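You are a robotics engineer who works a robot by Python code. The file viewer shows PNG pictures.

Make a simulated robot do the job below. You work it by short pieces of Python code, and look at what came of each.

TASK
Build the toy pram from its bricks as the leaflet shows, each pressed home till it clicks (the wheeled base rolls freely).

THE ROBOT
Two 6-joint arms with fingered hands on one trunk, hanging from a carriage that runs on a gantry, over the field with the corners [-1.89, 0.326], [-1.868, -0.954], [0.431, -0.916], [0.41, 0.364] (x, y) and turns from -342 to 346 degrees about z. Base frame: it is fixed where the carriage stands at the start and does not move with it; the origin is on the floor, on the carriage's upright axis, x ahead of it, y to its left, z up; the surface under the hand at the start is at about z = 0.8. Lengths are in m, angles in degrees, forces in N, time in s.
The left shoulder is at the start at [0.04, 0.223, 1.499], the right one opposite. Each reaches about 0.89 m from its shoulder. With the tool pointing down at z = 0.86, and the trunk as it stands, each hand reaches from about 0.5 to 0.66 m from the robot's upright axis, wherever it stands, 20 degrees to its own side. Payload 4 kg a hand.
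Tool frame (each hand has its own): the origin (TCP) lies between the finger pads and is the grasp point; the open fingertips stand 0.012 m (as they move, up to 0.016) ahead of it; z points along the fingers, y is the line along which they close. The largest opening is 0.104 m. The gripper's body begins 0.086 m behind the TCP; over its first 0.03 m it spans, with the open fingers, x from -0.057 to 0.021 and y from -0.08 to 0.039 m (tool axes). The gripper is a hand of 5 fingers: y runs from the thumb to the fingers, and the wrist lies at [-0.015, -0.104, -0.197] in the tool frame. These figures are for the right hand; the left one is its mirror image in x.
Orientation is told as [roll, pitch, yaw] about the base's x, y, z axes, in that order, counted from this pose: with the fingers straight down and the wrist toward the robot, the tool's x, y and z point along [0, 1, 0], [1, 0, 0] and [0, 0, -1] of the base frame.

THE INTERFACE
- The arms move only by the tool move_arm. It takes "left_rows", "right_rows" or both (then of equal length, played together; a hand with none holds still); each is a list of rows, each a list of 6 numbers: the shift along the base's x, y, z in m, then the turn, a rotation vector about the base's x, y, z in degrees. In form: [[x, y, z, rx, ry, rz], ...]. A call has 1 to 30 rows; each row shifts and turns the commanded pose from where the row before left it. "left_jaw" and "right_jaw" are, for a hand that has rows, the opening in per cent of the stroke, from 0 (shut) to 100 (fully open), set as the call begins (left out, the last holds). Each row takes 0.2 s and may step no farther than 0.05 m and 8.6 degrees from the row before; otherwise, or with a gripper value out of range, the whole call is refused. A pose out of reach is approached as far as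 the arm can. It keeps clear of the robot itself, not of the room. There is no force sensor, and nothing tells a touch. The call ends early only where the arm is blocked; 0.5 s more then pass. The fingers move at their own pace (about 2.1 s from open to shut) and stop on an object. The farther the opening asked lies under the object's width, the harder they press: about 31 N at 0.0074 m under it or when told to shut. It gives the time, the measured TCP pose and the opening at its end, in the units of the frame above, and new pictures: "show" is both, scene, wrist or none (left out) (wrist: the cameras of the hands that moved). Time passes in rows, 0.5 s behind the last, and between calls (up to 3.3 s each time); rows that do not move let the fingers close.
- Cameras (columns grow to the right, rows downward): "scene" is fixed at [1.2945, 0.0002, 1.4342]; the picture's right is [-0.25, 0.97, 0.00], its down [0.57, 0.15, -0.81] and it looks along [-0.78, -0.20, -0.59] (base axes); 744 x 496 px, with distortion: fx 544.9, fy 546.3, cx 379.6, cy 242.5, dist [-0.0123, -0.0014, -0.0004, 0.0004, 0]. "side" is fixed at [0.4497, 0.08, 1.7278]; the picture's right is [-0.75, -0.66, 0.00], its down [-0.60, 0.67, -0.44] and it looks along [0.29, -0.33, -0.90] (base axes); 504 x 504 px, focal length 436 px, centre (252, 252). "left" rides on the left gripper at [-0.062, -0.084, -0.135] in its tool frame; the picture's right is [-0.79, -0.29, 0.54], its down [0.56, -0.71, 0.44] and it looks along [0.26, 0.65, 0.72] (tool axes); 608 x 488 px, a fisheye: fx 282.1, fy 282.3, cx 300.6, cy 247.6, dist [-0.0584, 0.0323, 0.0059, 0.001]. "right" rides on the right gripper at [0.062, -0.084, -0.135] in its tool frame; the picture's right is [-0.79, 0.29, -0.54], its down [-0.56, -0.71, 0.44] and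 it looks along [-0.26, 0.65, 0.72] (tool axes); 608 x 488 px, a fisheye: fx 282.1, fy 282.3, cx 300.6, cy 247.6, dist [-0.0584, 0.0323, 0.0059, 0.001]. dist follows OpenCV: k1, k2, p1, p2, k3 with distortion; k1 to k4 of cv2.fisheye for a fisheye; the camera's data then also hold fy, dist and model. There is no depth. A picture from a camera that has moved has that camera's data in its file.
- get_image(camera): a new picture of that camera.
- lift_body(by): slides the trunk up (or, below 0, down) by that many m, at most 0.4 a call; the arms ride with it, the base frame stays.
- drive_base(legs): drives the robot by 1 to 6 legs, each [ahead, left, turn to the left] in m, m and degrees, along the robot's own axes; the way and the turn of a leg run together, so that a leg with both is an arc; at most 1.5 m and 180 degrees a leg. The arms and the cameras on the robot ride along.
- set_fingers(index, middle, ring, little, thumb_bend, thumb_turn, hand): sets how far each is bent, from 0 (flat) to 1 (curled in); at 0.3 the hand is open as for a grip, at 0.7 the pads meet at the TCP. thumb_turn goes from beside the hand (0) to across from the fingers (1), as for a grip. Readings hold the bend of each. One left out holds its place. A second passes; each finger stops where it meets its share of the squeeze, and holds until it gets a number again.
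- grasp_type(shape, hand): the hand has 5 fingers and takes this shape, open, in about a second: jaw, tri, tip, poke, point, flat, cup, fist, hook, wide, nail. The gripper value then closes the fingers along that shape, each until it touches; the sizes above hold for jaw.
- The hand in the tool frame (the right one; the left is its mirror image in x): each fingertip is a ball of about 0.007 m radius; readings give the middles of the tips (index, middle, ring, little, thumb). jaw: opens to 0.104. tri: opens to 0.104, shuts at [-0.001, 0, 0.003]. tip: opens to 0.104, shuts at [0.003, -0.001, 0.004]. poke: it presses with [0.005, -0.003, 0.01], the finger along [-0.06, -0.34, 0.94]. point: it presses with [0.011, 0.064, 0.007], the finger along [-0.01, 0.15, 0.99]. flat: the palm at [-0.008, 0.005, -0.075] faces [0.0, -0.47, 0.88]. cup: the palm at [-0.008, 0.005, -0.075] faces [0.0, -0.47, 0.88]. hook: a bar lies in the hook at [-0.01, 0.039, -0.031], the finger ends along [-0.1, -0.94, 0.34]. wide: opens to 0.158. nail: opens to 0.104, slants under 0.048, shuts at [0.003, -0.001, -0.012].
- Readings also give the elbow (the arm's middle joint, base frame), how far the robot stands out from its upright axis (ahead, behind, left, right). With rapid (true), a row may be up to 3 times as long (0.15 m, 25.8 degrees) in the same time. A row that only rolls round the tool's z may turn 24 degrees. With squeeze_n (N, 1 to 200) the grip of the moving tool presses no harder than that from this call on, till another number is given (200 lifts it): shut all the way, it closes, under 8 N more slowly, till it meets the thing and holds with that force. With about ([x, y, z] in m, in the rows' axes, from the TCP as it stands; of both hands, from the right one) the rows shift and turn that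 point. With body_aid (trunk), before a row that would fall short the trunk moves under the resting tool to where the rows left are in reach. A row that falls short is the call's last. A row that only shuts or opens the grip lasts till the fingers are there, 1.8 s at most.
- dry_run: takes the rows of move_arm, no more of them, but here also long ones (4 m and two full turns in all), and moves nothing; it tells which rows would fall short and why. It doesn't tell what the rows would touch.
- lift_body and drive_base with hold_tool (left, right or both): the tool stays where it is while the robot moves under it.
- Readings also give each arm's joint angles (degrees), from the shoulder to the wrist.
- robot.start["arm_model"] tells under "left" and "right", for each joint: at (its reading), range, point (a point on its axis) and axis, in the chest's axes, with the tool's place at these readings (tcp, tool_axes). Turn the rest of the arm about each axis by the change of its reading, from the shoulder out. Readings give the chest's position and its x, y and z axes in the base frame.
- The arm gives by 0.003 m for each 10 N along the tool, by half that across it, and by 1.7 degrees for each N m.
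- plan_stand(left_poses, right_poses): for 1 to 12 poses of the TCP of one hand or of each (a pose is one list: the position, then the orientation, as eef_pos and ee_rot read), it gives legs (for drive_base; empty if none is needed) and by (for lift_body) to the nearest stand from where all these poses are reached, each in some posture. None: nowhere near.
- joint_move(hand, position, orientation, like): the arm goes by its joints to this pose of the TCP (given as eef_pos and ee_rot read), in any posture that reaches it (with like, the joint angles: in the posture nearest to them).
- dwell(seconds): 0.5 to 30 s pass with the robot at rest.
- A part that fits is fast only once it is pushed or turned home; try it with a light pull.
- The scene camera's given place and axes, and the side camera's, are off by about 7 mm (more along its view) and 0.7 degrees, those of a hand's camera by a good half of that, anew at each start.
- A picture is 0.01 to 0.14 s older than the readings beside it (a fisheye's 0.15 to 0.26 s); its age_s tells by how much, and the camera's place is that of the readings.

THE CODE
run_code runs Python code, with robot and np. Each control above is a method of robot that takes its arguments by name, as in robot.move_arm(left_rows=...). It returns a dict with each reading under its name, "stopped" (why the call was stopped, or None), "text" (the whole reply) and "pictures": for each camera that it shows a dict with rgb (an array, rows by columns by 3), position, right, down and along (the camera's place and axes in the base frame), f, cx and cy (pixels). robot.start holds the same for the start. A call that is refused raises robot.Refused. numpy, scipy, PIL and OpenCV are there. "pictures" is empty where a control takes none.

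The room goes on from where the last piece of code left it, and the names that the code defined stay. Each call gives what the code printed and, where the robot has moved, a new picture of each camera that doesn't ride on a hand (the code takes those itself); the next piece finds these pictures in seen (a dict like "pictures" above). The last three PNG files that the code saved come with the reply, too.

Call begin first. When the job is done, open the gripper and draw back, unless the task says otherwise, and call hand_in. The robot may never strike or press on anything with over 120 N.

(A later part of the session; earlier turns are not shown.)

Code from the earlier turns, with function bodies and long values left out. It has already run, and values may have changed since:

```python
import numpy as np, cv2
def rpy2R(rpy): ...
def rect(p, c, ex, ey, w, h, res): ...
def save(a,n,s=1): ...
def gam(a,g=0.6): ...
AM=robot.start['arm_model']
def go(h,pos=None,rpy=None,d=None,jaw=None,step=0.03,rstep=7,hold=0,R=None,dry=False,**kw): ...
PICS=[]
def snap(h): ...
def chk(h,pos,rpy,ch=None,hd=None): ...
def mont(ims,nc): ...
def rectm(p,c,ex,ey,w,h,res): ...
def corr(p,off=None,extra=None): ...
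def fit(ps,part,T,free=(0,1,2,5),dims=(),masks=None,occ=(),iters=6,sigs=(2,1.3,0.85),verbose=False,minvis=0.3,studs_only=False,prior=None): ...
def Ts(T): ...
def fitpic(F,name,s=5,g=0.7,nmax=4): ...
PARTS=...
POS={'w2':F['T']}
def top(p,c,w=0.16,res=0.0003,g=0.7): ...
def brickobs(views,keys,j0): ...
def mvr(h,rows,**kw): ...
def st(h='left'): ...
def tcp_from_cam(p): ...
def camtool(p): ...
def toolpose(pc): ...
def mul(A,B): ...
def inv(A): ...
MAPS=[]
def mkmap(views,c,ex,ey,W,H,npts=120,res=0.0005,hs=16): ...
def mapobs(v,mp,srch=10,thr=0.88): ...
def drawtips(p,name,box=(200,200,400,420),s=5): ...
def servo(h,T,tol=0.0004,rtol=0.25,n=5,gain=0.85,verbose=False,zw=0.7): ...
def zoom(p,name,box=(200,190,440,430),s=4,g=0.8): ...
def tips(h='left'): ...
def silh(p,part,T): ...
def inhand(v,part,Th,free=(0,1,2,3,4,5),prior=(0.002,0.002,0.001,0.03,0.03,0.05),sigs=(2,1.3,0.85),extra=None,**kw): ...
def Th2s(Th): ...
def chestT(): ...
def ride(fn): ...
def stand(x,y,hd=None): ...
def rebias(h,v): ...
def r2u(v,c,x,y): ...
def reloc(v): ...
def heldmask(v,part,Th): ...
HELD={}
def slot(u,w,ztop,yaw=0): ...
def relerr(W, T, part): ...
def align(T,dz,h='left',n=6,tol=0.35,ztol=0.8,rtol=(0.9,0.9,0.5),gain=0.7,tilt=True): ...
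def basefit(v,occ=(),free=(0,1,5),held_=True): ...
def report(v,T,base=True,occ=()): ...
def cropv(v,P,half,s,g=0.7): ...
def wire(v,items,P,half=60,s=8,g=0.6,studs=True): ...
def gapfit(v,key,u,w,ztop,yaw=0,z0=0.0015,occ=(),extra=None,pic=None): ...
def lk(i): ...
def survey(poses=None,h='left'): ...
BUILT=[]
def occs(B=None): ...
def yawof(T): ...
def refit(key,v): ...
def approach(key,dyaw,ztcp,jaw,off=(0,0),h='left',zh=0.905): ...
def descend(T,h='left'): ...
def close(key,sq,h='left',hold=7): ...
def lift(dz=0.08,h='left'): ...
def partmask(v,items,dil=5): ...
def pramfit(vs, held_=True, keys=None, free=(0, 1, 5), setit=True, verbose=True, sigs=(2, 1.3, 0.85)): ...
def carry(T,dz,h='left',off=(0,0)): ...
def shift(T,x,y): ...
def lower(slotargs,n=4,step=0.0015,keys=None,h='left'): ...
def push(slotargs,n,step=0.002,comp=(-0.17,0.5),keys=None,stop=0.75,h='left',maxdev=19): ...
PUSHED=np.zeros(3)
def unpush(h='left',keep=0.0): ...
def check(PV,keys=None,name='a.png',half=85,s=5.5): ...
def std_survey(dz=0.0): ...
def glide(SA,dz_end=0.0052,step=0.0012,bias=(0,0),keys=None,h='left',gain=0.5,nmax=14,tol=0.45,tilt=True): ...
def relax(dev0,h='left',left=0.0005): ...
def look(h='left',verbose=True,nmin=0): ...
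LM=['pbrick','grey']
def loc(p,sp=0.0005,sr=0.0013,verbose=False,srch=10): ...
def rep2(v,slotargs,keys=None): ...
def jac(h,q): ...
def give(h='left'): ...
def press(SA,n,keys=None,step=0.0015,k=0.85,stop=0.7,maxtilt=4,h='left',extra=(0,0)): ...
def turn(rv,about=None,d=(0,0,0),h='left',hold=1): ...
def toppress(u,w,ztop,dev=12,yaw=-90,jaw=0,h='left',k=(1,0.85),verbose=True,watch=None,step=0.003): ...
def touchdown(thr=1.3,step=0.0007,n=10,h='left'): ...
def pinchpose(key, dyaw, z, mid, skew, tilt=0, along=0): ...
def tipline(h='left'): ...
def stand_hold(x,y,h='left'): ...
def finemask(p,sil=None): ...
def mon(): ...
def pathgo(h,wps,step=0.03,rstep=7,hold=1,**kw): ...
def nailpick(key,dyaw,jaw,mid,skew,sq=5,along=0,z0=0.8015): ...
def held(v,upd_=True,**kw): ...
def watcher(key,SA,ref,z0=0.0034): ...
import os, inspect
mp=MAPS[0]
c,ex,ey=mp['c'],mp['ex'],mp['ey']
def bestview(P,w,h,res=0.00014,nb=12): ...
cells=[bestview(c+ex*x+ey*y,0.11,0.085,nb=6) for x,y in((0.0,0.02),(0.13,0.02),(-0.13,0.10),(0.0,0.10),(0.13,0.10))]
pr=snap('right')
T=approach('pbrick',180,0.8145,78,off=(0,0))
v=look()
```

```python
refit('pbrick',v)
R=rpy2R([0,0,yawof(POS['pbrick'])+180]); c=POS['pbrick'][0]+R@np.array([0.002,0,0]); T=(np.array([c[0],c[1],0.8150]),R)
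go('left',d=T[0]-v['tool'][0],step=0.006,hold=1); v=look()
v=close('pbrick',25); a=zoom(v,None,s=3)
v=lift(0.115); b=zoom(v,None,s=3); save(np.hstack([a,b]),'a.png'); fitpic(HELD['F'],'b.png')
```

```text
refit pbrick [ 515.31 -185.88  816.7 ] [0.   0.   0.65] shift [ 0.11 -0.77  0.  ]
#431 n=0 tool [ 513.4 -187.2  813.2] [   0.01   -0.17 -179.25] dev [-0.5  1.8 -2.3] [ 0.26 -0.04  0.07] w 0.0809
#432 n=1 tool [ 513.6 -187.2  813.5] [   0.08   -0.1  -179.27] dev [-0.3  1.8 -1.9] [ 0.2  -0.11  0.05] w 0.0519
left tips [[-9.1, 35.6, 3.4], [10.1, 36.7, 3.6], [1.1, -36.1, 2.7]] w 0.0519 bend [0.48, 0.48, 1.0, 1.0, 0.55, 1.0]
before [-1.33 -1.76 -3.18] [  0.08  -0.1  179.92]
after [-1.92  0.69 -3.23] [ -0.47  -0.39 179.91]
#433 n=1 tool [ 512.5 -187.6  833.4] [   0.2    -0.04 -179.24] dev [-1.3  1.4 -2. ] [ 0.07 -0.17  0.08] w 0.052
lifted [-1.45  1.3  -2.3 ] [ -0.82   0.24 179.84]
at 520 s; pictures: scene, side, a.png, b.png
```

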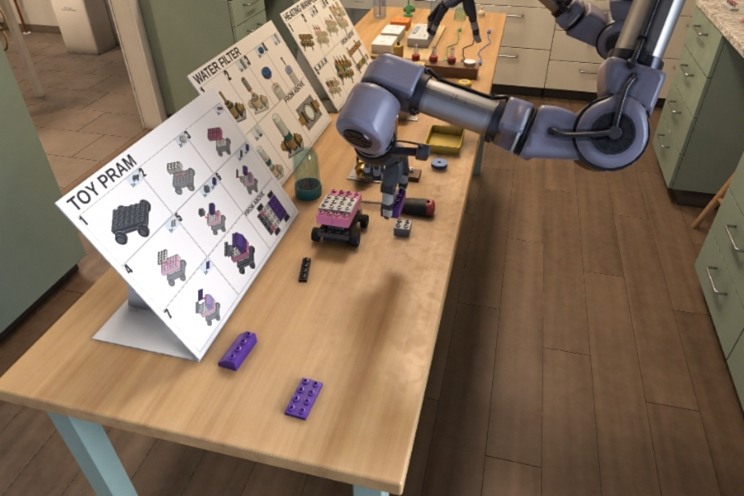

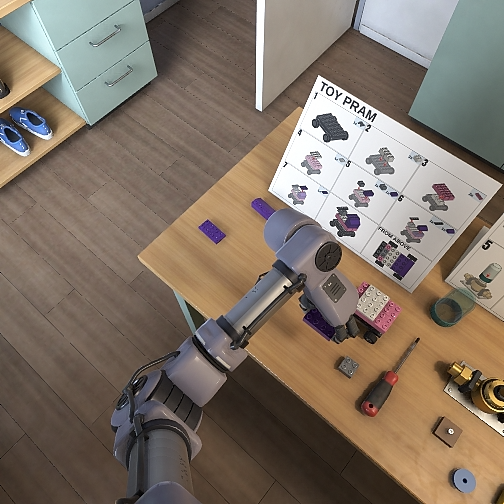

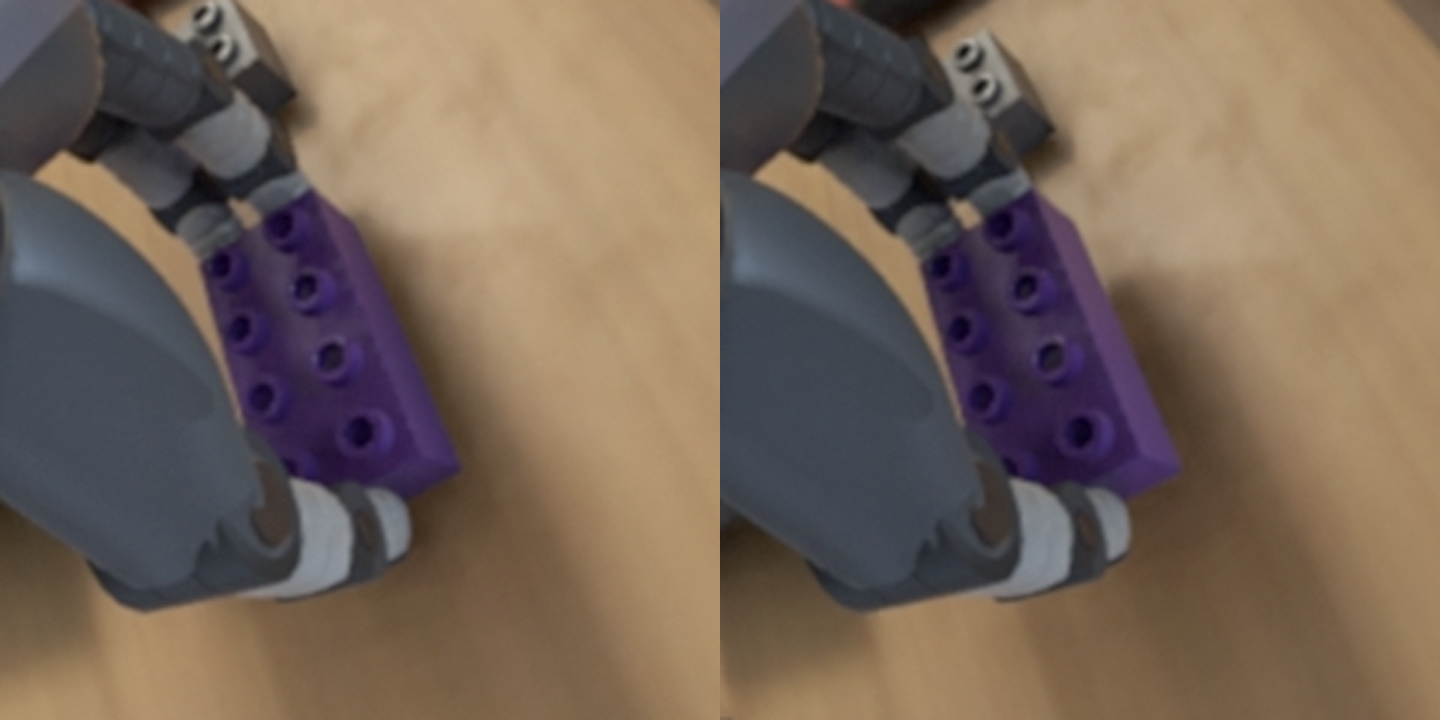

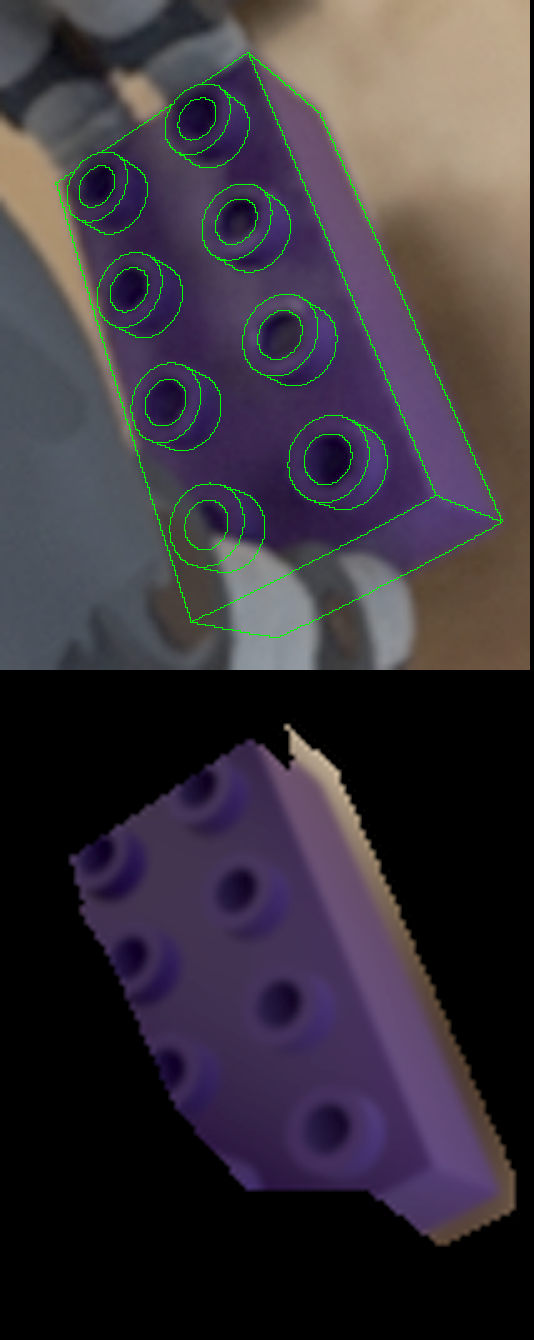

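```python
SA=(-2,0,0.0576,90)
go('left',[0.50,-0.23,0.93],[0,0,-135]); go('left',[0.48,-0.27,0.93],[0,0,-89],hold=1); v=look(); rebias('left',v); held(v); print(Th2s(HELD['Th']))
v1=carry(slot(*SA),0.035,off=(0.03,0)); held(v1)
v2=carry(slot(*SA),0.025); held(v2)
B=pramfit([v1,v2]); rep2(v2,SA,[])
save(mont([zoom(v1,None,box=(200,190,480,450),s=3),zoom(v2,None,box=(200,190,480,450),s=3)],2),'a.png')
```

```text
#434 n=94 tool [ 478.2 -269.1  928. ] [ -0.2    0.35 -88.95] dev [-1.8  0.9 -2. ] [0.35 0.21 0.05] w 0.0518
[-1.31  1.21 -2.28] [ -1.06   0.5  179.01]
#435 n=80 tool [ 456.2 -306.2  920. ] [ -0.97   0.4  -88.26] dev [ 0.  -0.5 -0.3] [-0.12 -0.08 -0.34] w 0.0518
#436 n=74 tool [ 426.6 -306.9  909.9] [ -0.93   0.32 -88.77] dev [-0.1 -0.4 -0.2] [0.07 0.19 0.16] w 0.0518
    base [1.21 0.25 0.  ] -0.58 sd [0.88 0.7 ] 0.86
    pink1 [-0.24  0.05  0.  ] -0.13 sd [0.12 0.22] 0.33
    pink2 [-0.21  0.39  0.  ] -0.06 sd [0.12 0.24] 0.36
    wplate [-0.01  0.05  0.  ] 0.22 sd [0.88 0.99] 1.11
  pram [ 456.69 -306.73  830.  ] [0. 0. 1.] moved [-0.2  0.2] -0.11
#436 n74 rel [-0.46 -0.17 25.31] zlock 25.13 [0.3 0.8 0.4] dev [-0.1 -0.4 -0.2] inhand [-2.17  0.62 -2.98] [  -0.1     0.01 -179.79] pram [-0.2 -0.4] -0.25
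at 526 s; pictures: scene, side, a.png
```

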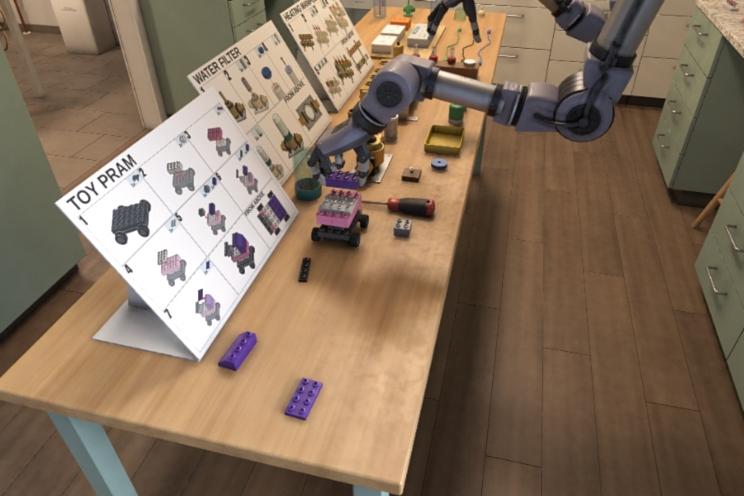

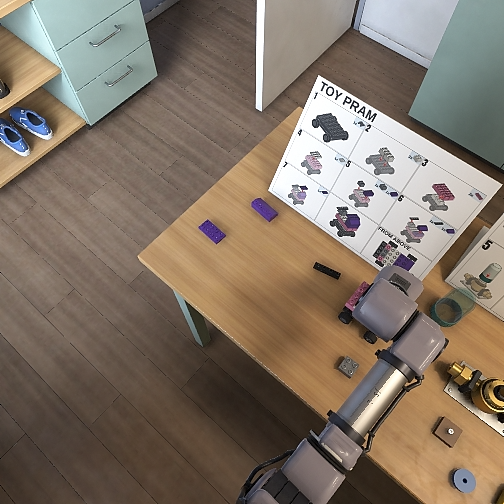

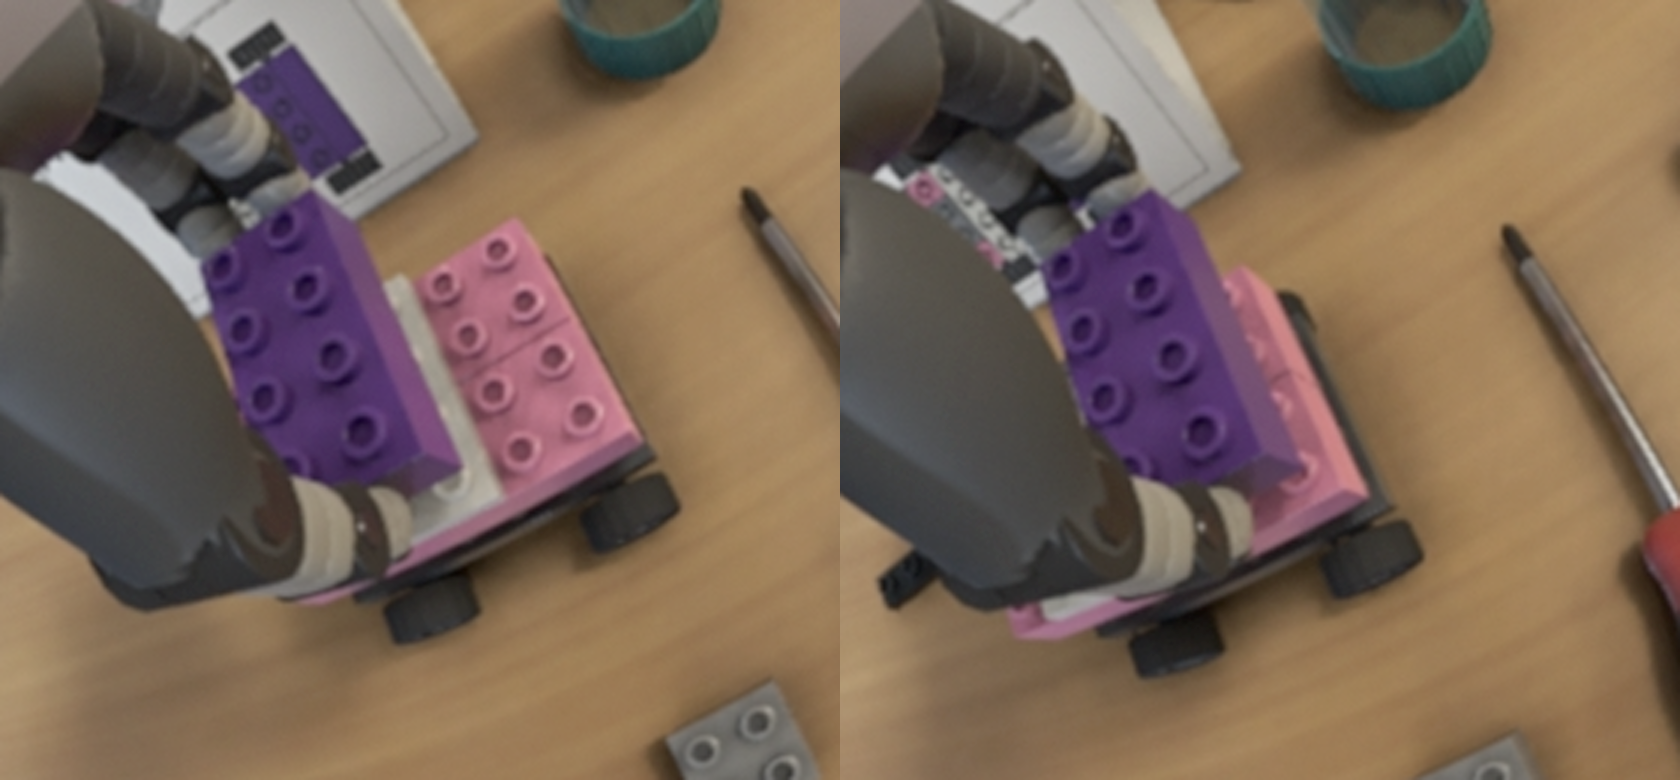

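```python
src='''
PINK=dict(nx=6,ny=4,H=0.0192)
def edgefit(v,held_=True,free=(0,1),B=None,extra=None):
    B0=POS['base']; B=B0 if B is None else B; rel=lambda s:mul(B,mul(inv(B0),slot(*s)))
    m=finemask(v['raw'])
    if extra is not None: m=m&extra
    oc=[(PARTS[b[0]],rel(b[1:])) for b in BUILT if b[3]>0.039]
    if held_: m=m&~partmask(v,[(HELD['part'],mul(v['tool'],HELD['Th']))],3)
    T=rel((0,0,0.0384,0))
    F=fit([v],PINK,T,masks=[m],occ=oc,free=free,minvis=0.02,sigs=(2,1.3,0.85),prior=(.003,.003,.002,.03,.03,.03),iters=5)
    HELD['EF']=F; return mul(F['T'],inv(mul(inv(B0),slot(0,0,0.0384,0)))),F['sd']
'''
open('lib30.py','w').write(src); exec(src)
for v in (v1,v2):
    Bm,sd=edgefit(v); print(Ts(Bm),sd*1e3)
v=carry(slot(*SA),0.012,off=(-0.001,0))
v=glide(SA,dz_end=0.0075,bias=(-1.0,0),keys=[],step=0.002,nmax=6)
Bm,sd=edgefit(v); print(Ts(Bm),sd*1e3); fitpic(HELD['EF'],'b.png'); zoom(v,'a.png',box=(200,190,440,440))
```

```text
[ 456.67 -306.72  830.  ] [0. 0. 1.] [0.08688101 0.05711844]
[ 456.74 -306.66  830.  ] [0. 0. 1.] [0.07429973 0.09239807]
#437 n=74 tool [ 426.1 -306.9  896.2] [ -0.32  -0.03 -88.74] dev [ 0.3 -0.2 -0.4] [-0.04  0.22  0.47] w 0.0518
#438 n74 rel [-0.28 -0.75 10.99] zlock 11.56 [-0.3 -0.4  0.5] dev [-0. -0. -0.] inhand [-1.86  1.04 -2.36] [  -0.69    0.25 -179.76] pram [-0.3 -0.2] -0.18
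#439 n72 rel [-1.05  0.21 10.13] zlock 9.11 [-0.2 -0.2 -0.1] dev [-0.2  0.3  0.8] inhand [-2.01  0.81 -2.68] [  -0.47    0.08 -179.83] pram [-0.3 -0. ] -0.24
#440 n72 rel [-1.44  1.19  8.76] zlock 6.38 [-0.1 -0.5 -0.1] dev [-0.7  1.3  1.4] inhand [-2.01  0.78 -2.73] [  -0.79   -0.   -179.86] pram [0.7 0.2] -0.34
#441 n72 rel [-1.42  1.21  7.91] zlock 5.53 [ 0.  -0.7 -0.1] dev [-0.9  1.8  1.6] inhand [-2.07  0.66 -2.92] [  -0.99   -0.12 -179.83] pram [0.7 0.2] -0.19
#442 n72 rel [-0.12  0.55  7.25] zlock 6.57 [-0.  -0.4 -0. ] dev [0.1 1.7 0.9] inhand [-2.09  0.64 -2.95] [  -0.75   -0.05 -179.78] pram [ 0.2 -0.2] -0.3
#443 n72 rel [-0.68  0.24  7.11] zlock 6.33 [-0.  -0.4 -0.1] dev [-0.   1.7  0.9] inhand [-2.07  0.69 -2.86] [  -0.75   -0.07 -179.8 ] pram [0.6 0. ] -0.4
[ 456.75 -306.59  830.  ] [0. 0. 1.] [0.0535688  0.08321571]
at 530 s; pictures: scene, side, b.png, a.png
```

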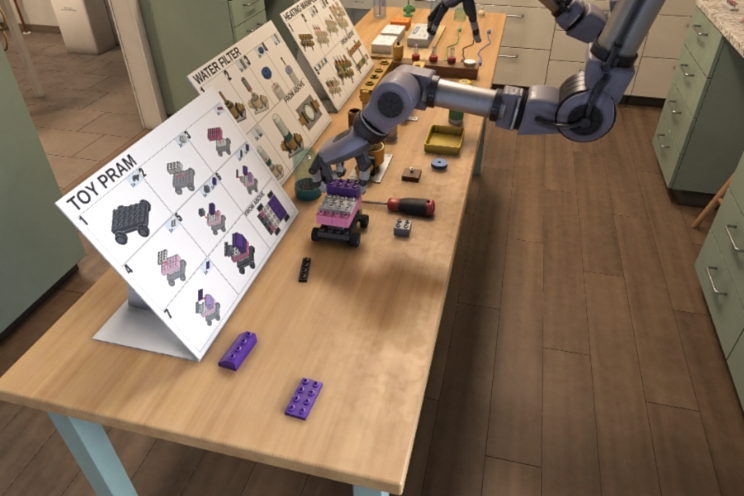

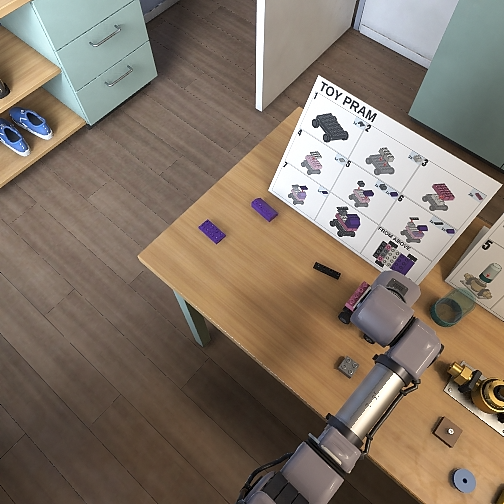

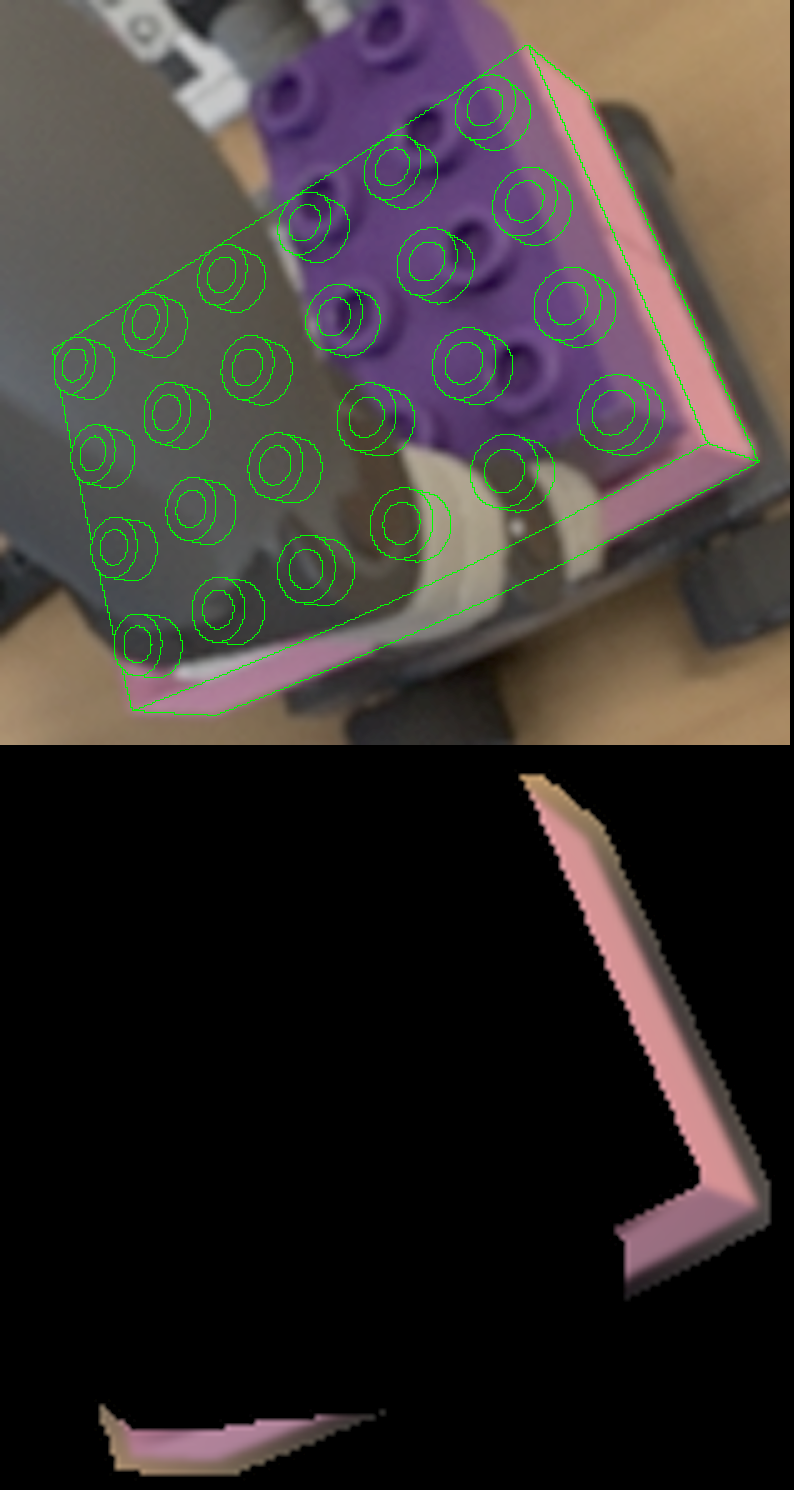

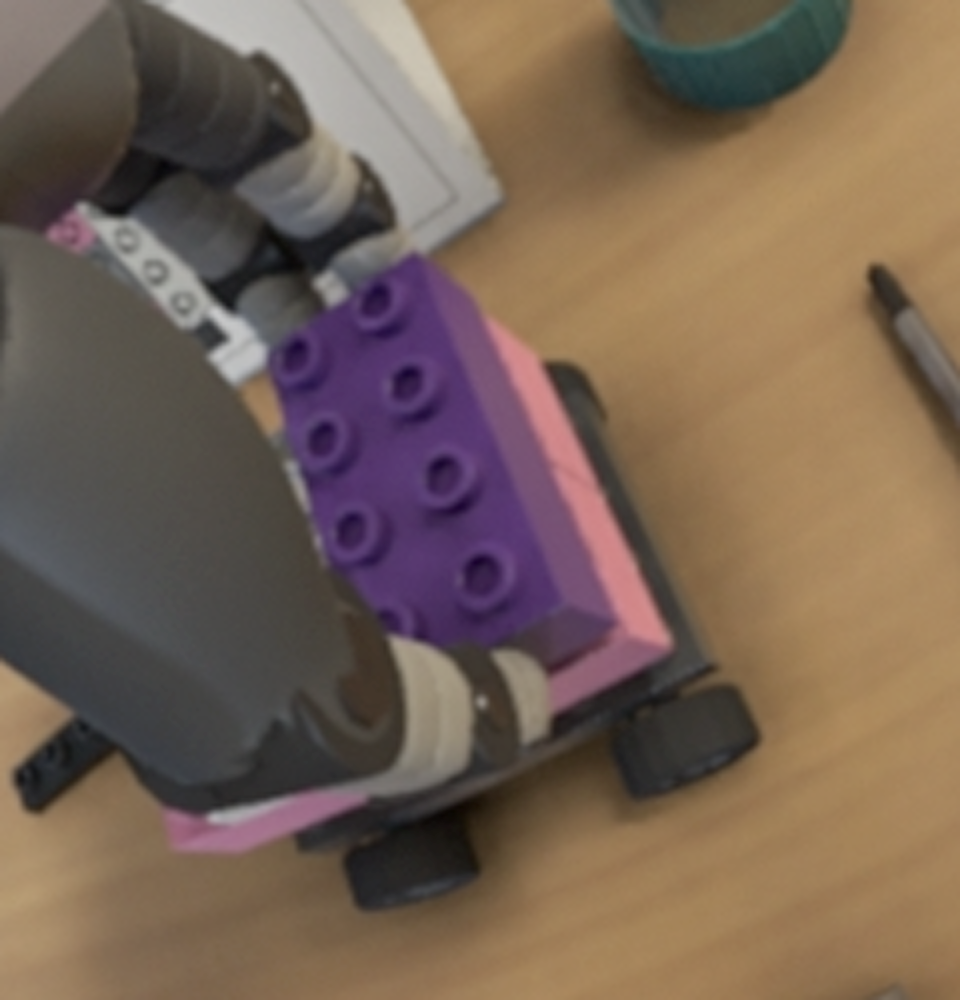

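```python
src='''
TRK={}
_rep2=globals().get('_rep2',rep2)
def rep2(v,slotargs,keys=None):
    if keys!='edge': return _rep2(v,slotargs,keys)
    W=held(v); B0=POS['base']
    B,sd=edgefit(v,B=TRK.get('B',B0),free=TRK.get('free',(0,1)),extra=TRK.get('mask')); TRK['B']=B
    T=mul(B,mul(inv(B0),slot(*slotargs))); d,r=relerr(W,T,HELD['part'])
    ray=W[0]-np.array(v['position']); ray=B[1].T@ray/-ray[2]
    t=(d[:2]@ray[:2])/(ray[:2]@ray[:2]); zl=d[2]+t
    print(f"#{v['id']} n{v['n']} rel",d.round(2),'zlock',round(zl,2),r.round(1),'dev',v['dev'].round(1),'inhand',Th2s(HELD['Th']),'pram',((B[0]-B0[0])*1e3)[:2].round(1),round(yawof(B)-yawof(B0),2))
    return d,r,zl,B
'''
open('lib31.py','w').write(src); exec(src)
v=glide(SA,dz_end=0.0052,bias=(-0.5,0.1),keys='edge',step=0.001,nmax=6,tol=0.4)
dev0=v['dev'].copy()
v=lower(SA,3,step=0.0012,keys='edge'); zoom(v,'a.png',box=(200,190,440,440))
```

```text
#444 n72 rel [-0.8   0.16  7.22] zlock 6.43 [ 0.  -0.4 -0.1] dev [-0.   1.7  0.9] inhand [-2.11  0.63 -2.97] [  -0.69   -0.08 -179.81] pram [0.1 0.1] 0.0
#445 n72 rel [-0.86 -0.15  6.69] zlock 6.19 [-0.  -0.4 -0.1] dev [-0.2  1.5  1.4] inhand [-2.08  0.68 -2.9 ] [  -0.77   -0.04 -179.84] pram [0.1 0.2] 0.0
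#446 n73 rel [-0.55 -0.64  6.24] zlock 6.5 [ 0.1 -0.4 -0.3] dev [-0.2  0.7  1.7] inhand [-2.02  0.51 -3.18] [ -0.69  -0.22 179.97] pram [0.  0.2] 0.0
#447 n72 rel [-0.58  0.71  5.82] zlock 4.62 [ 0.5 -0.5 -0.2] dev [-0.1  1.2  1.8] inhand [-2.18  0.2  -3.62] [  -0.83   -0.59 -179.98] pram [0.1 0.2] 0.0
#448 n72 rel [-0.06  1.15  5.17] zlock 3.91 [ 0.8 -0.6 -0.1] dev [0.5 1.7 1.5] inhand [-2.31 -0.01 -3.95] [  -0.92   -0.83 -179.81] pram [0.1 0.2] 0.0
#449 n72 rel [0.33 0.61 5.32] zlock 4.93 [ 0.6 -0.8 -0. ] dev [-0.1  1.4  1.4] inhand [-2.39 -0.17 -4.23] [  -1.09   -0.94 -179.78] pram [-1.1  0.1] 0.0
#450 n73 rel [-0.01  1.02  5.02] zlock 3.93 [ 0.3 -0.5  0. ] dev [0.1 1.9 2.2] inhand [-2.39 -0.14 -4.25] [  -1.13   -0.97 -179.76] pram [-1.  -0.2] 0.0
#451 n73 rel [-0.1   1.23  5.14] zlock 3.76 [ 0.5 -0.4  0.1] dev [0.2 1.8 3.2] inhand [-2.51 -0.32 -4.59] [  -1.06   -1.18 -179.71] pram [-0.9 -0.2] 0.0
#452 n73 rel [0.1  0.71 4.33] zlock 3.65 [ 0.3 -0.4 -0. ] dev [0.2 1.4 3.8] inhand [-2.25 -0.36 -4.38] [  -1.02   -0.94 -179.81] pram [-0.8 -0.2] 0.0
at 535 s; pictures: scene, side, a.png
```

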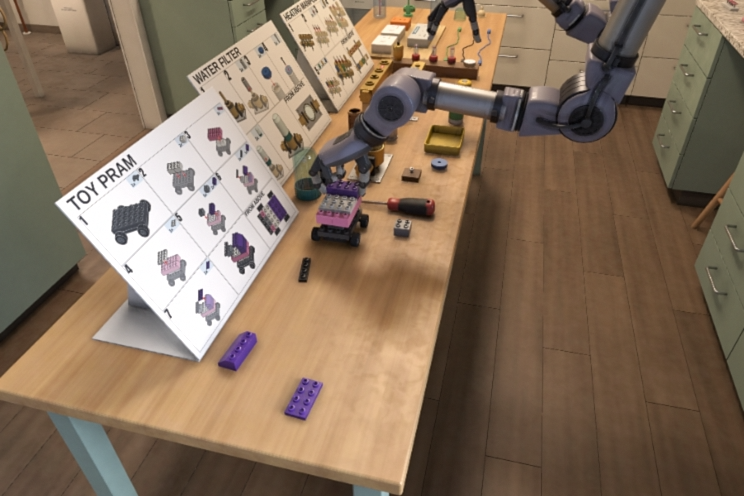

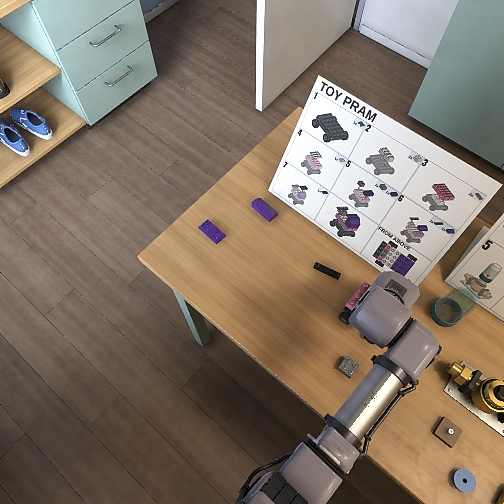

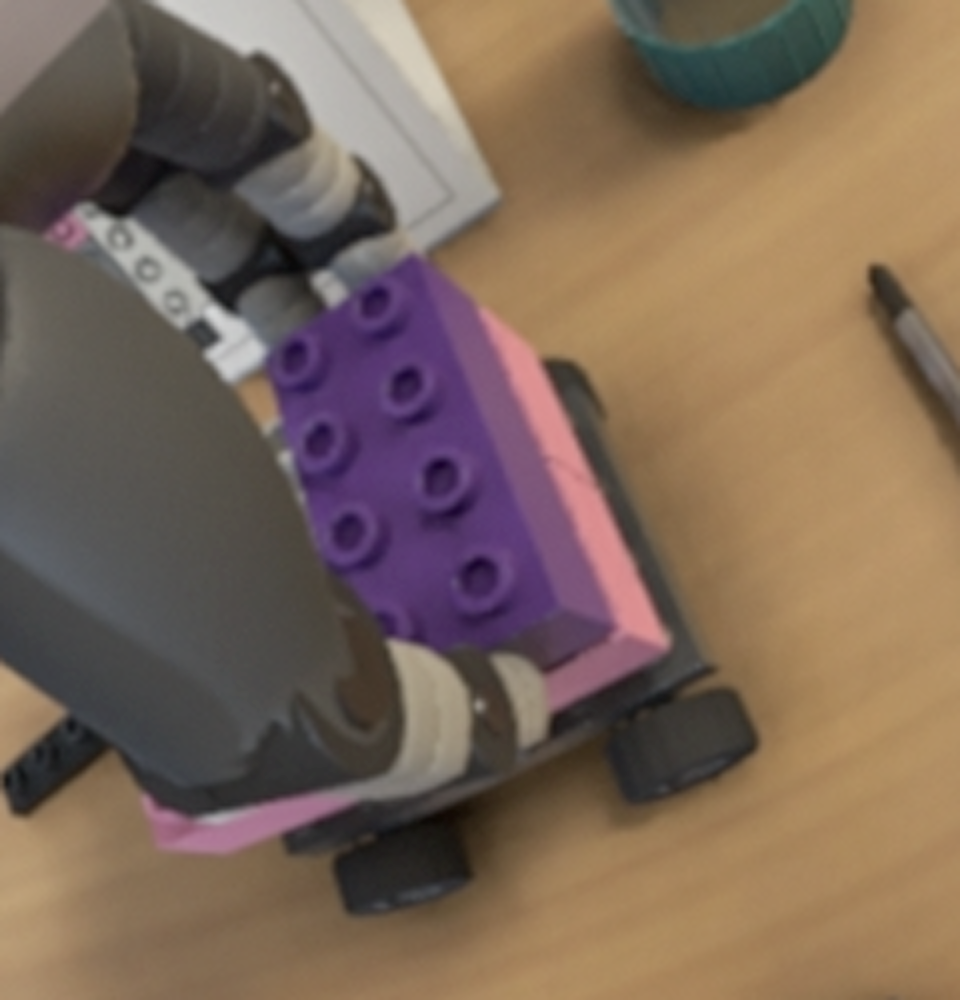

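```python
PUSHED[:]=0; print(give())
v=press(SA,6,keys='edge',step=0.0015,k=0.85,stop=0.8); zoom(v,'a.png',box=(200,190,440,440)); tips()
```

```text
(array([ 0.07754173, -0.64153521,  1.        ]), np.float64(0.8570869202980822))
#453 n73 rel [0.13 0.65 4.27] zlock 3.68 [ 0.2 -0.4 -0. ] dev [0.  0.6 5.4] inhand [-2.21 -0.3  -4.29] [  -1.     -0.88 -179.84] pram [-1.1 -0.2] 0.0
#454 n73 rel [0.01 1.07 4.49] zlock 3.36 [ 0.4 -0.3 -0.1] dev [ 0.6 -0.3  6.4] inhand [-2.37 -0.68 -4.99] [  -0.95   -1.25 -179.88] pram [-0.7 -0.2] 0.0
#455 n73 rel [-0.15  1.38  4.76] zlock 3.2 [ 0.5 -0.2  0.1] dev [ 0.7 -1.2  7.7] inhand [-2.51 -0.96 -5.47] [  -0.82   -1.42 -179.7 ] pram [-0.7 -0.2] 0.0
#456 n73 rel [0.03 0.76 4.16] zlock 3.39 [-0.  0. -0.] dev [ 1.  -1.8  9.1] inhand [-2.2  -0.43 -4.91] [  -0.57   -0.92 -179.89] pram [-0.5 -0.2] 0.0
#457 n73 rel [-0.1   1.16  4.47] zlock 3.19 [ 0.3 -0.   0. ] dev [ 1.1 -2.5 10.5] inhand [-2.37 -0.57 -5.38] [  -0.64   -1.37 -179.82] pram [-0.5 -0.1] 0.0
#458 n73 rel [0.03 1.   3.76] zlock 2.74 [0.  0.8 0. ] dev [ 1.3 -3.3 11.2] inhand [-2.12 -0.46 -5.4 ] [   0.22   -1.28 -179.79] pram [-0.5 -0.2] 0.0
left tips [[-9.2, 35.3, 4.2], [10.4, 36.5, 3.3], [0.8, -37.3, 3.0]] w 0.0516 bend [0.48, 0.48, 1.0, 1.0, 0.55, 1.0]
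at 538 s; pictures: scene, side, a.png
```

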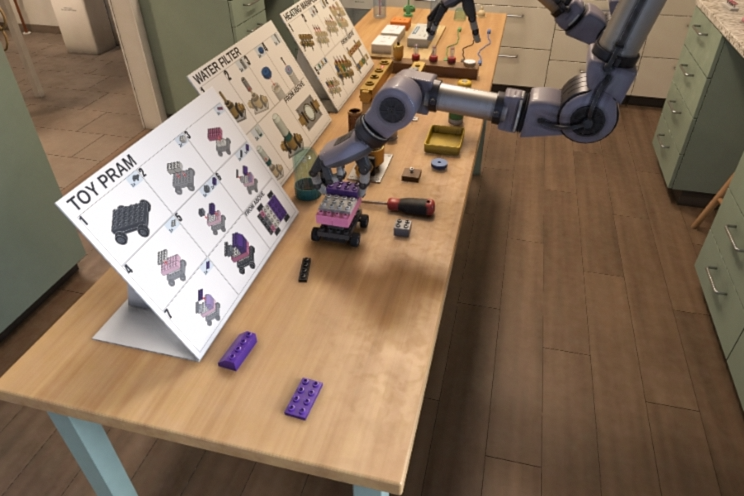

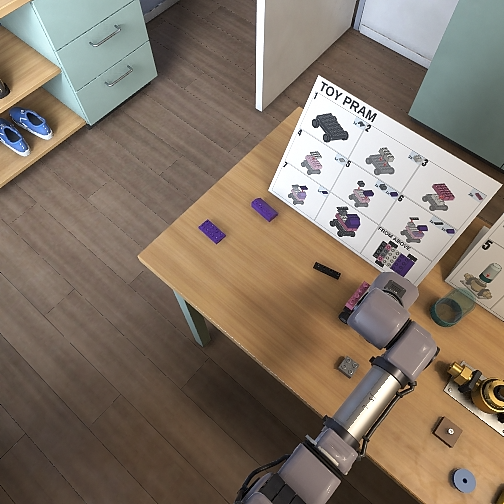

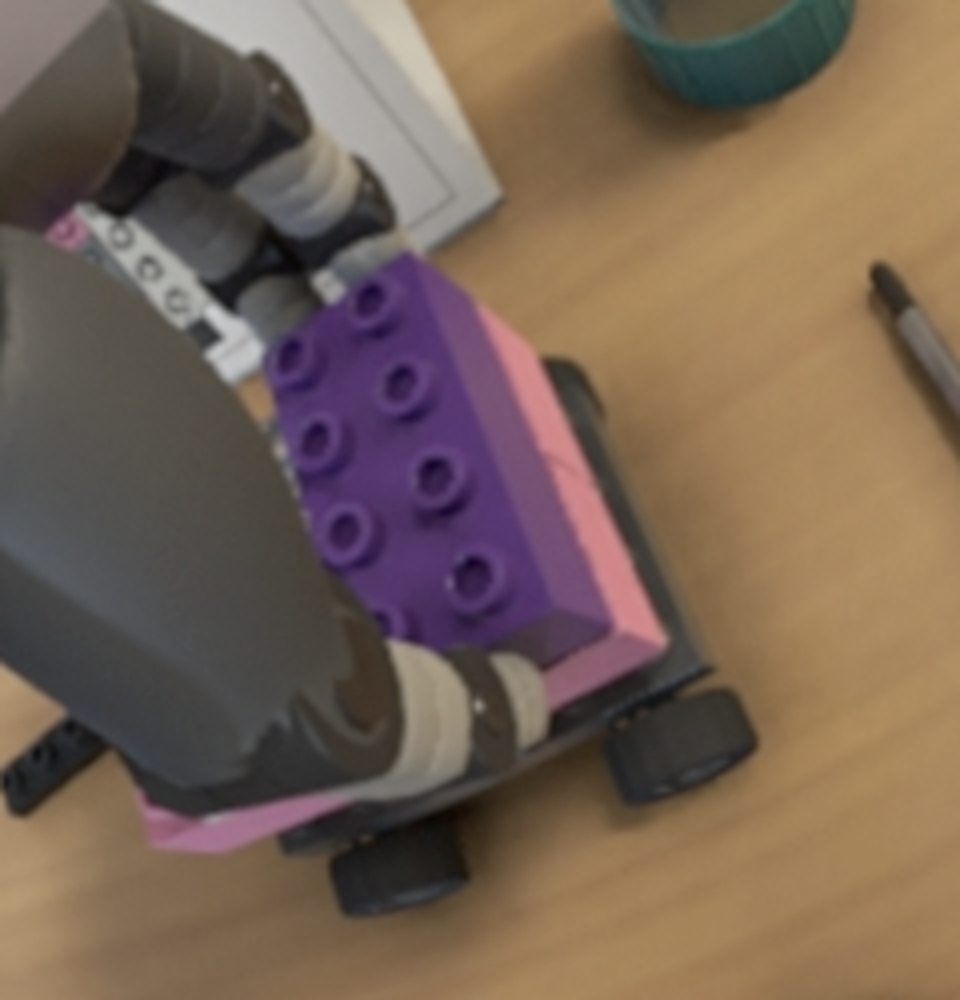

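```python
v=press(SA,4,keys='edge',step=0.0015,k=0.85,stop=0.8,maxtilt=3); zoom(v,'a.png',box=(200,190,440,440)); tips()
```

```text
#459 n73 rel [-0.08  0.94  3.14] zlock 2.11 [-0.3  2.3 -0. ] dev [ 1.1 -4.1 11.9] inhand [-1.85 -0.51 -5.57] [   1.59   -1.12 -179.88] pram [-0.9 -0.1] 0.0
#460 n73 rel [-0.01  0.8   2.62] zlock 1.78 [-0.4  2.9 -0.1] dev [ 1.  -5.1 12.9] inhand [-1.71 -0.55 -5.62] [  1.99  -0.89 179.97] pram [-1.2 -0.2] 0.0
#461 n73 rel [0.18 0.4  1.41] zlock 1.12 [ 0.2  1.6 -0.1] dev [ 1.3 -5.6 12.8] inhand [-1.75  0.31 -5.92] [  0.74  -1.55 179.94] pram [-0.9 -0.1] 0.0
#462 n73 rel [0.28 0.25 1.29] zlock 1.24 [-0.   1.3 -0.2] dev [ 1.3 -6.5 14.1] inhand [-1.73  0.34 -6.05] [  0.51  -1.39 179.88] pram [-1.  -0.1] 0.0
left tips [[-8.7, 36.4, 4.3], [10.3, 35.6, 4.0], [0.2, -35.2, 2.3]] w 0.0516 bend [0.48, 0.48, 1.0, 1.0, 0.57, 1.0]
at 541 s; pictures: scene, side, a.png
```

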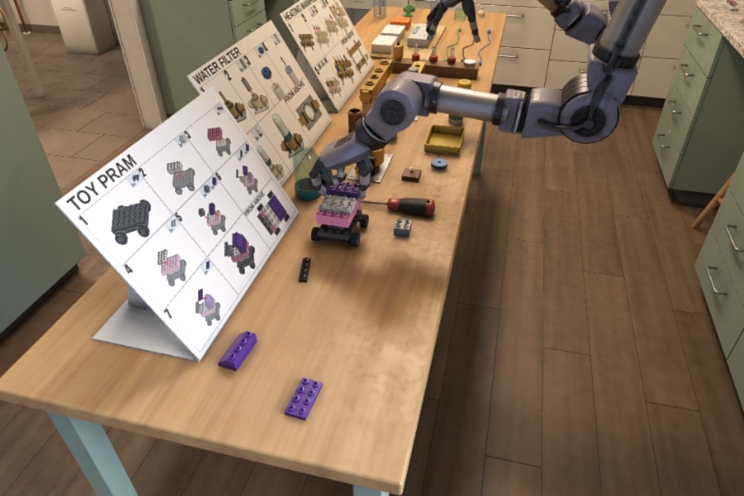

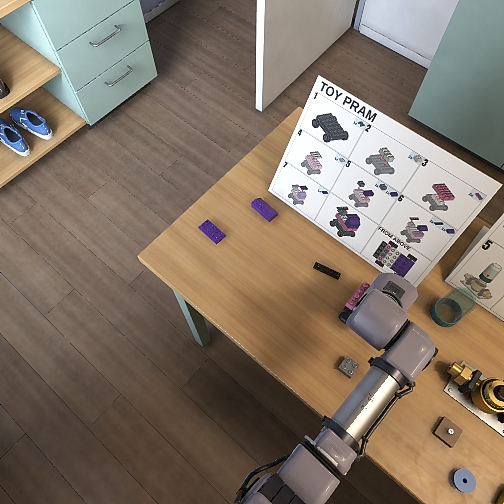

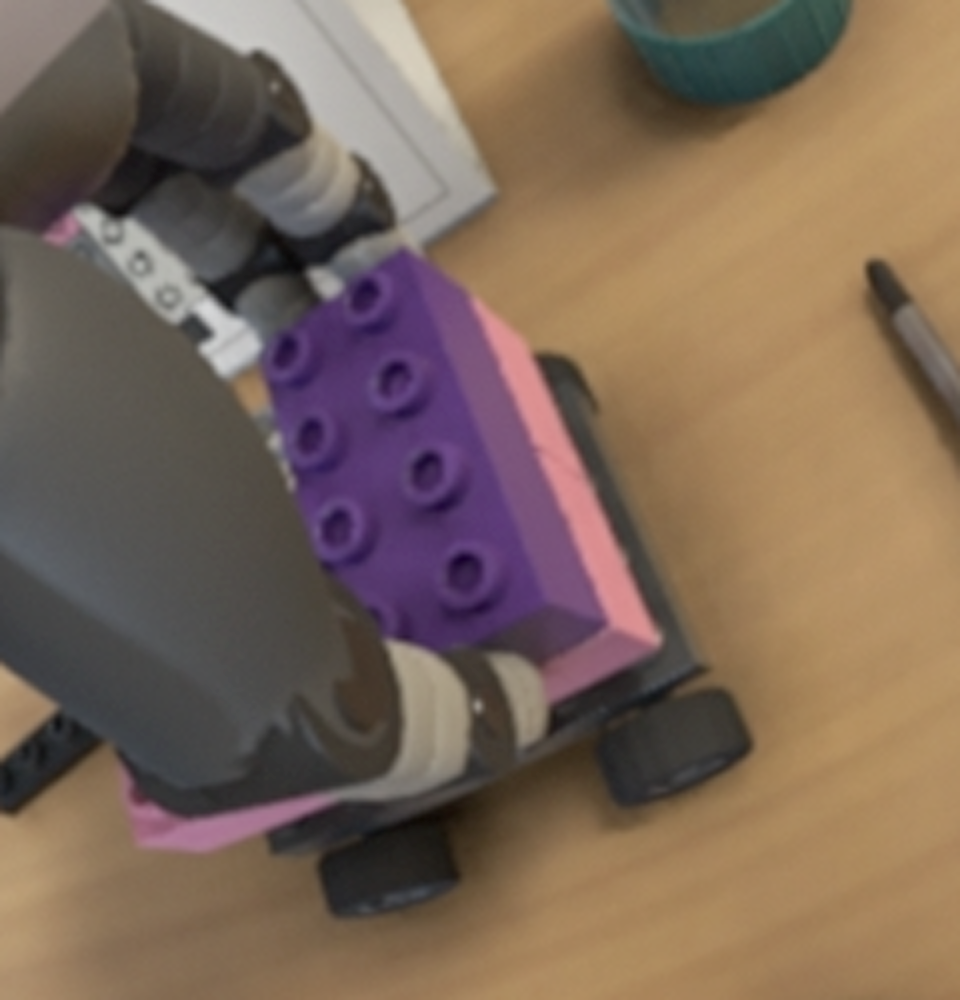

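```python
v=press(SA,3,keys='edge',step=0.0015,k=0.85,stop=0.6,maxtilt=3); zoom(v,'a.png',box=(200,190,440,440)); tips()
```

```text
#463 n73 rel [ 0.56 -0.46  0.11] zlock 0.98 [-0.4  0.5 -0.3] dev [ 1.2 -7.1 15.1] inhand [-1.53  1.16 -5.41] [ -0.22  -1.11 179.76] pram [-0.9 -0.1] 0.0
#464 n73 rel [ 0.56 -0.45 -0.06] zlock 0.79 [-0.5  0.  -0.3] dev [ 1.7 -7.8 16.1] inhand [-1.69  1.22 -5.72] [ -0.72  -1.17 179.71] pram [-0.5 -0.1] 0.0
#465 n72 rel [ 0.63 -0.55 -0.51] zlock 0.48 [-0.6 -1.1 -0.3] dev [ 1.4 -8.4 16.9] inhand [-1.86  1.53 -5.91] [ -1.79  -1.12 179.73] pram [-0.9 -0.1] 0.0
left tips [[-8.7, 36.4, 4.3], [10.3, 35.6, 4.0], [0.2, -35.2, 2.3]] w 0.0521 bend [0.48, 0.48, 1.0, 1.0, 0.57, 1.0]
at 542 s; pictures: scene, side, a.png
```

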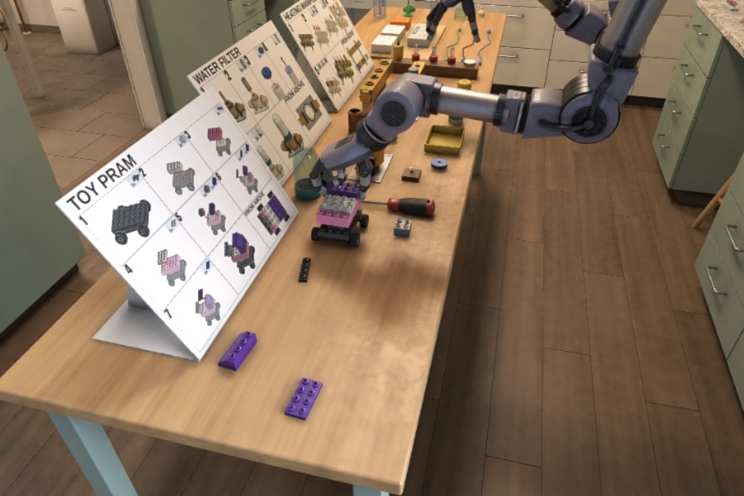

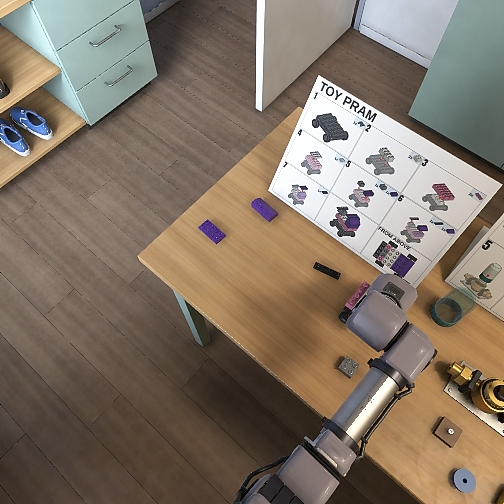

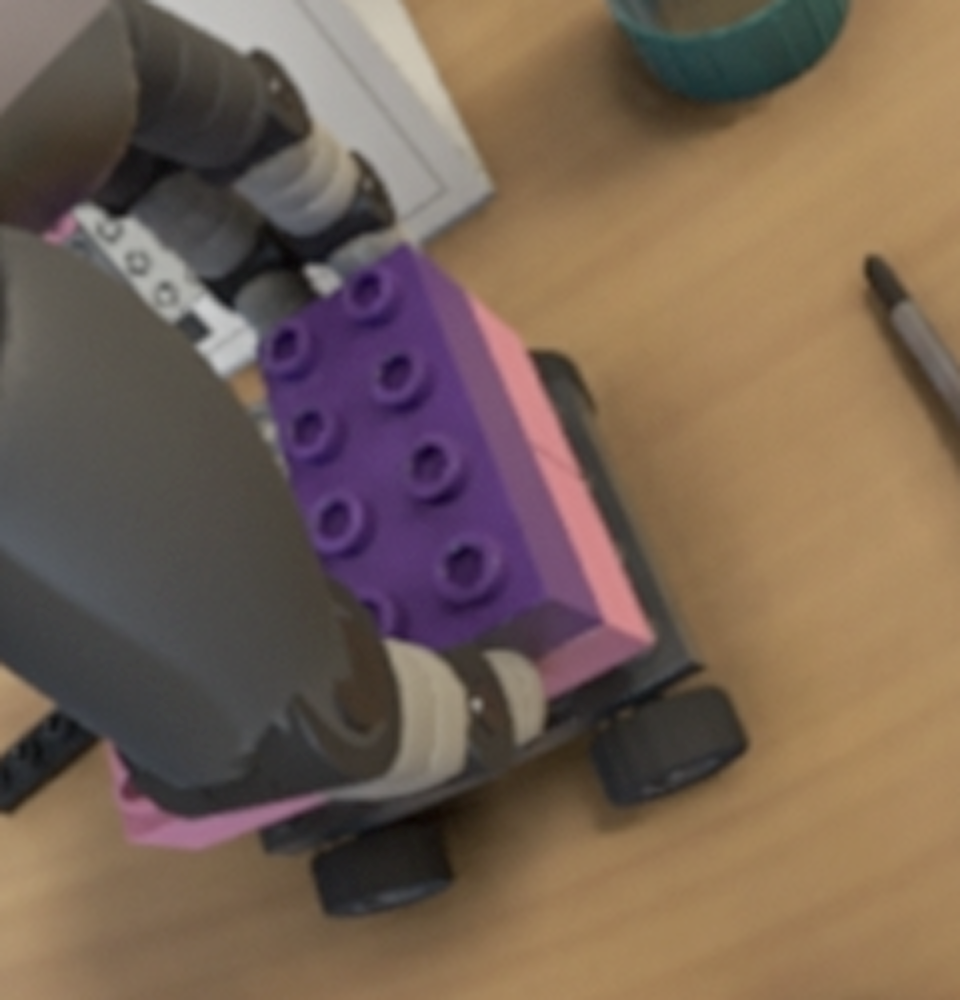

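```python
v=relax([0,1.0,1.0]); rep2(v,SA,'edge')
go('left',jaw=80,hold=3); go('left',d=[0,0,0.04],step=0.01)
POS['base']=TRK.pop('B'); BUILT.append(('pbrick',)+SA)
go('left',jaw=40,hold=1)
PV=std_survey(0.03); check(PV)
```

```text
#467 n=72 tool [ 425.8 -306.5  881.8] [ -0.9   -0.81 -89.08] dev [-0.1  0.9  2.2] [-0.33 -0.31 -0.04] w 0.0513
#467 n72 rel [ 0.46 -0.25  0.22] zlock 0.82 [-0.2 -1.1 -0.3] dev [-0.1  0.9  2.2] inhand [-1.98  1.11 -5.99] [ -2.04  -0.65 179.75] pram [-0.9 -0.1] 0.0
pram [ 456.24 -307.23  830.  ] [0.   0.   0.59]
   base off [ 0.18  0.18 -0.27] [ 0.24 -0.12  0.36] sd [0.38 0.31 0.85] 3
   w2 off [0. 0. 0.] [0. 0. 0.] sd [3. 3. 3.] 0
   w1 off [0. 0. 0.] [0. 0. 0.] sd [3. 3. 3.] 0
   pink1 off [ 0.16  0.06 -1.1 ] [-0.66 -0.93 -0.5 ] sd [0.1  0.28 0.42] 4
   pink2 off [ 0.18 -0.02 -1.23] [-0.02 -1.15 -0.05] sd [0.1  0.25 0.42] 4
   wplate off [ 0.14 -0.07 -0.01] [-0.35 -0.52  0.17] sd [0.04 0.07 0.11] 4
   pbrick off [-0.25 -0.15 -0.19] [-0.42 -0.13  0.25] sd [0.06 0.07 0.11] 4
at 557 s; pictures: scene, side, a.png
```

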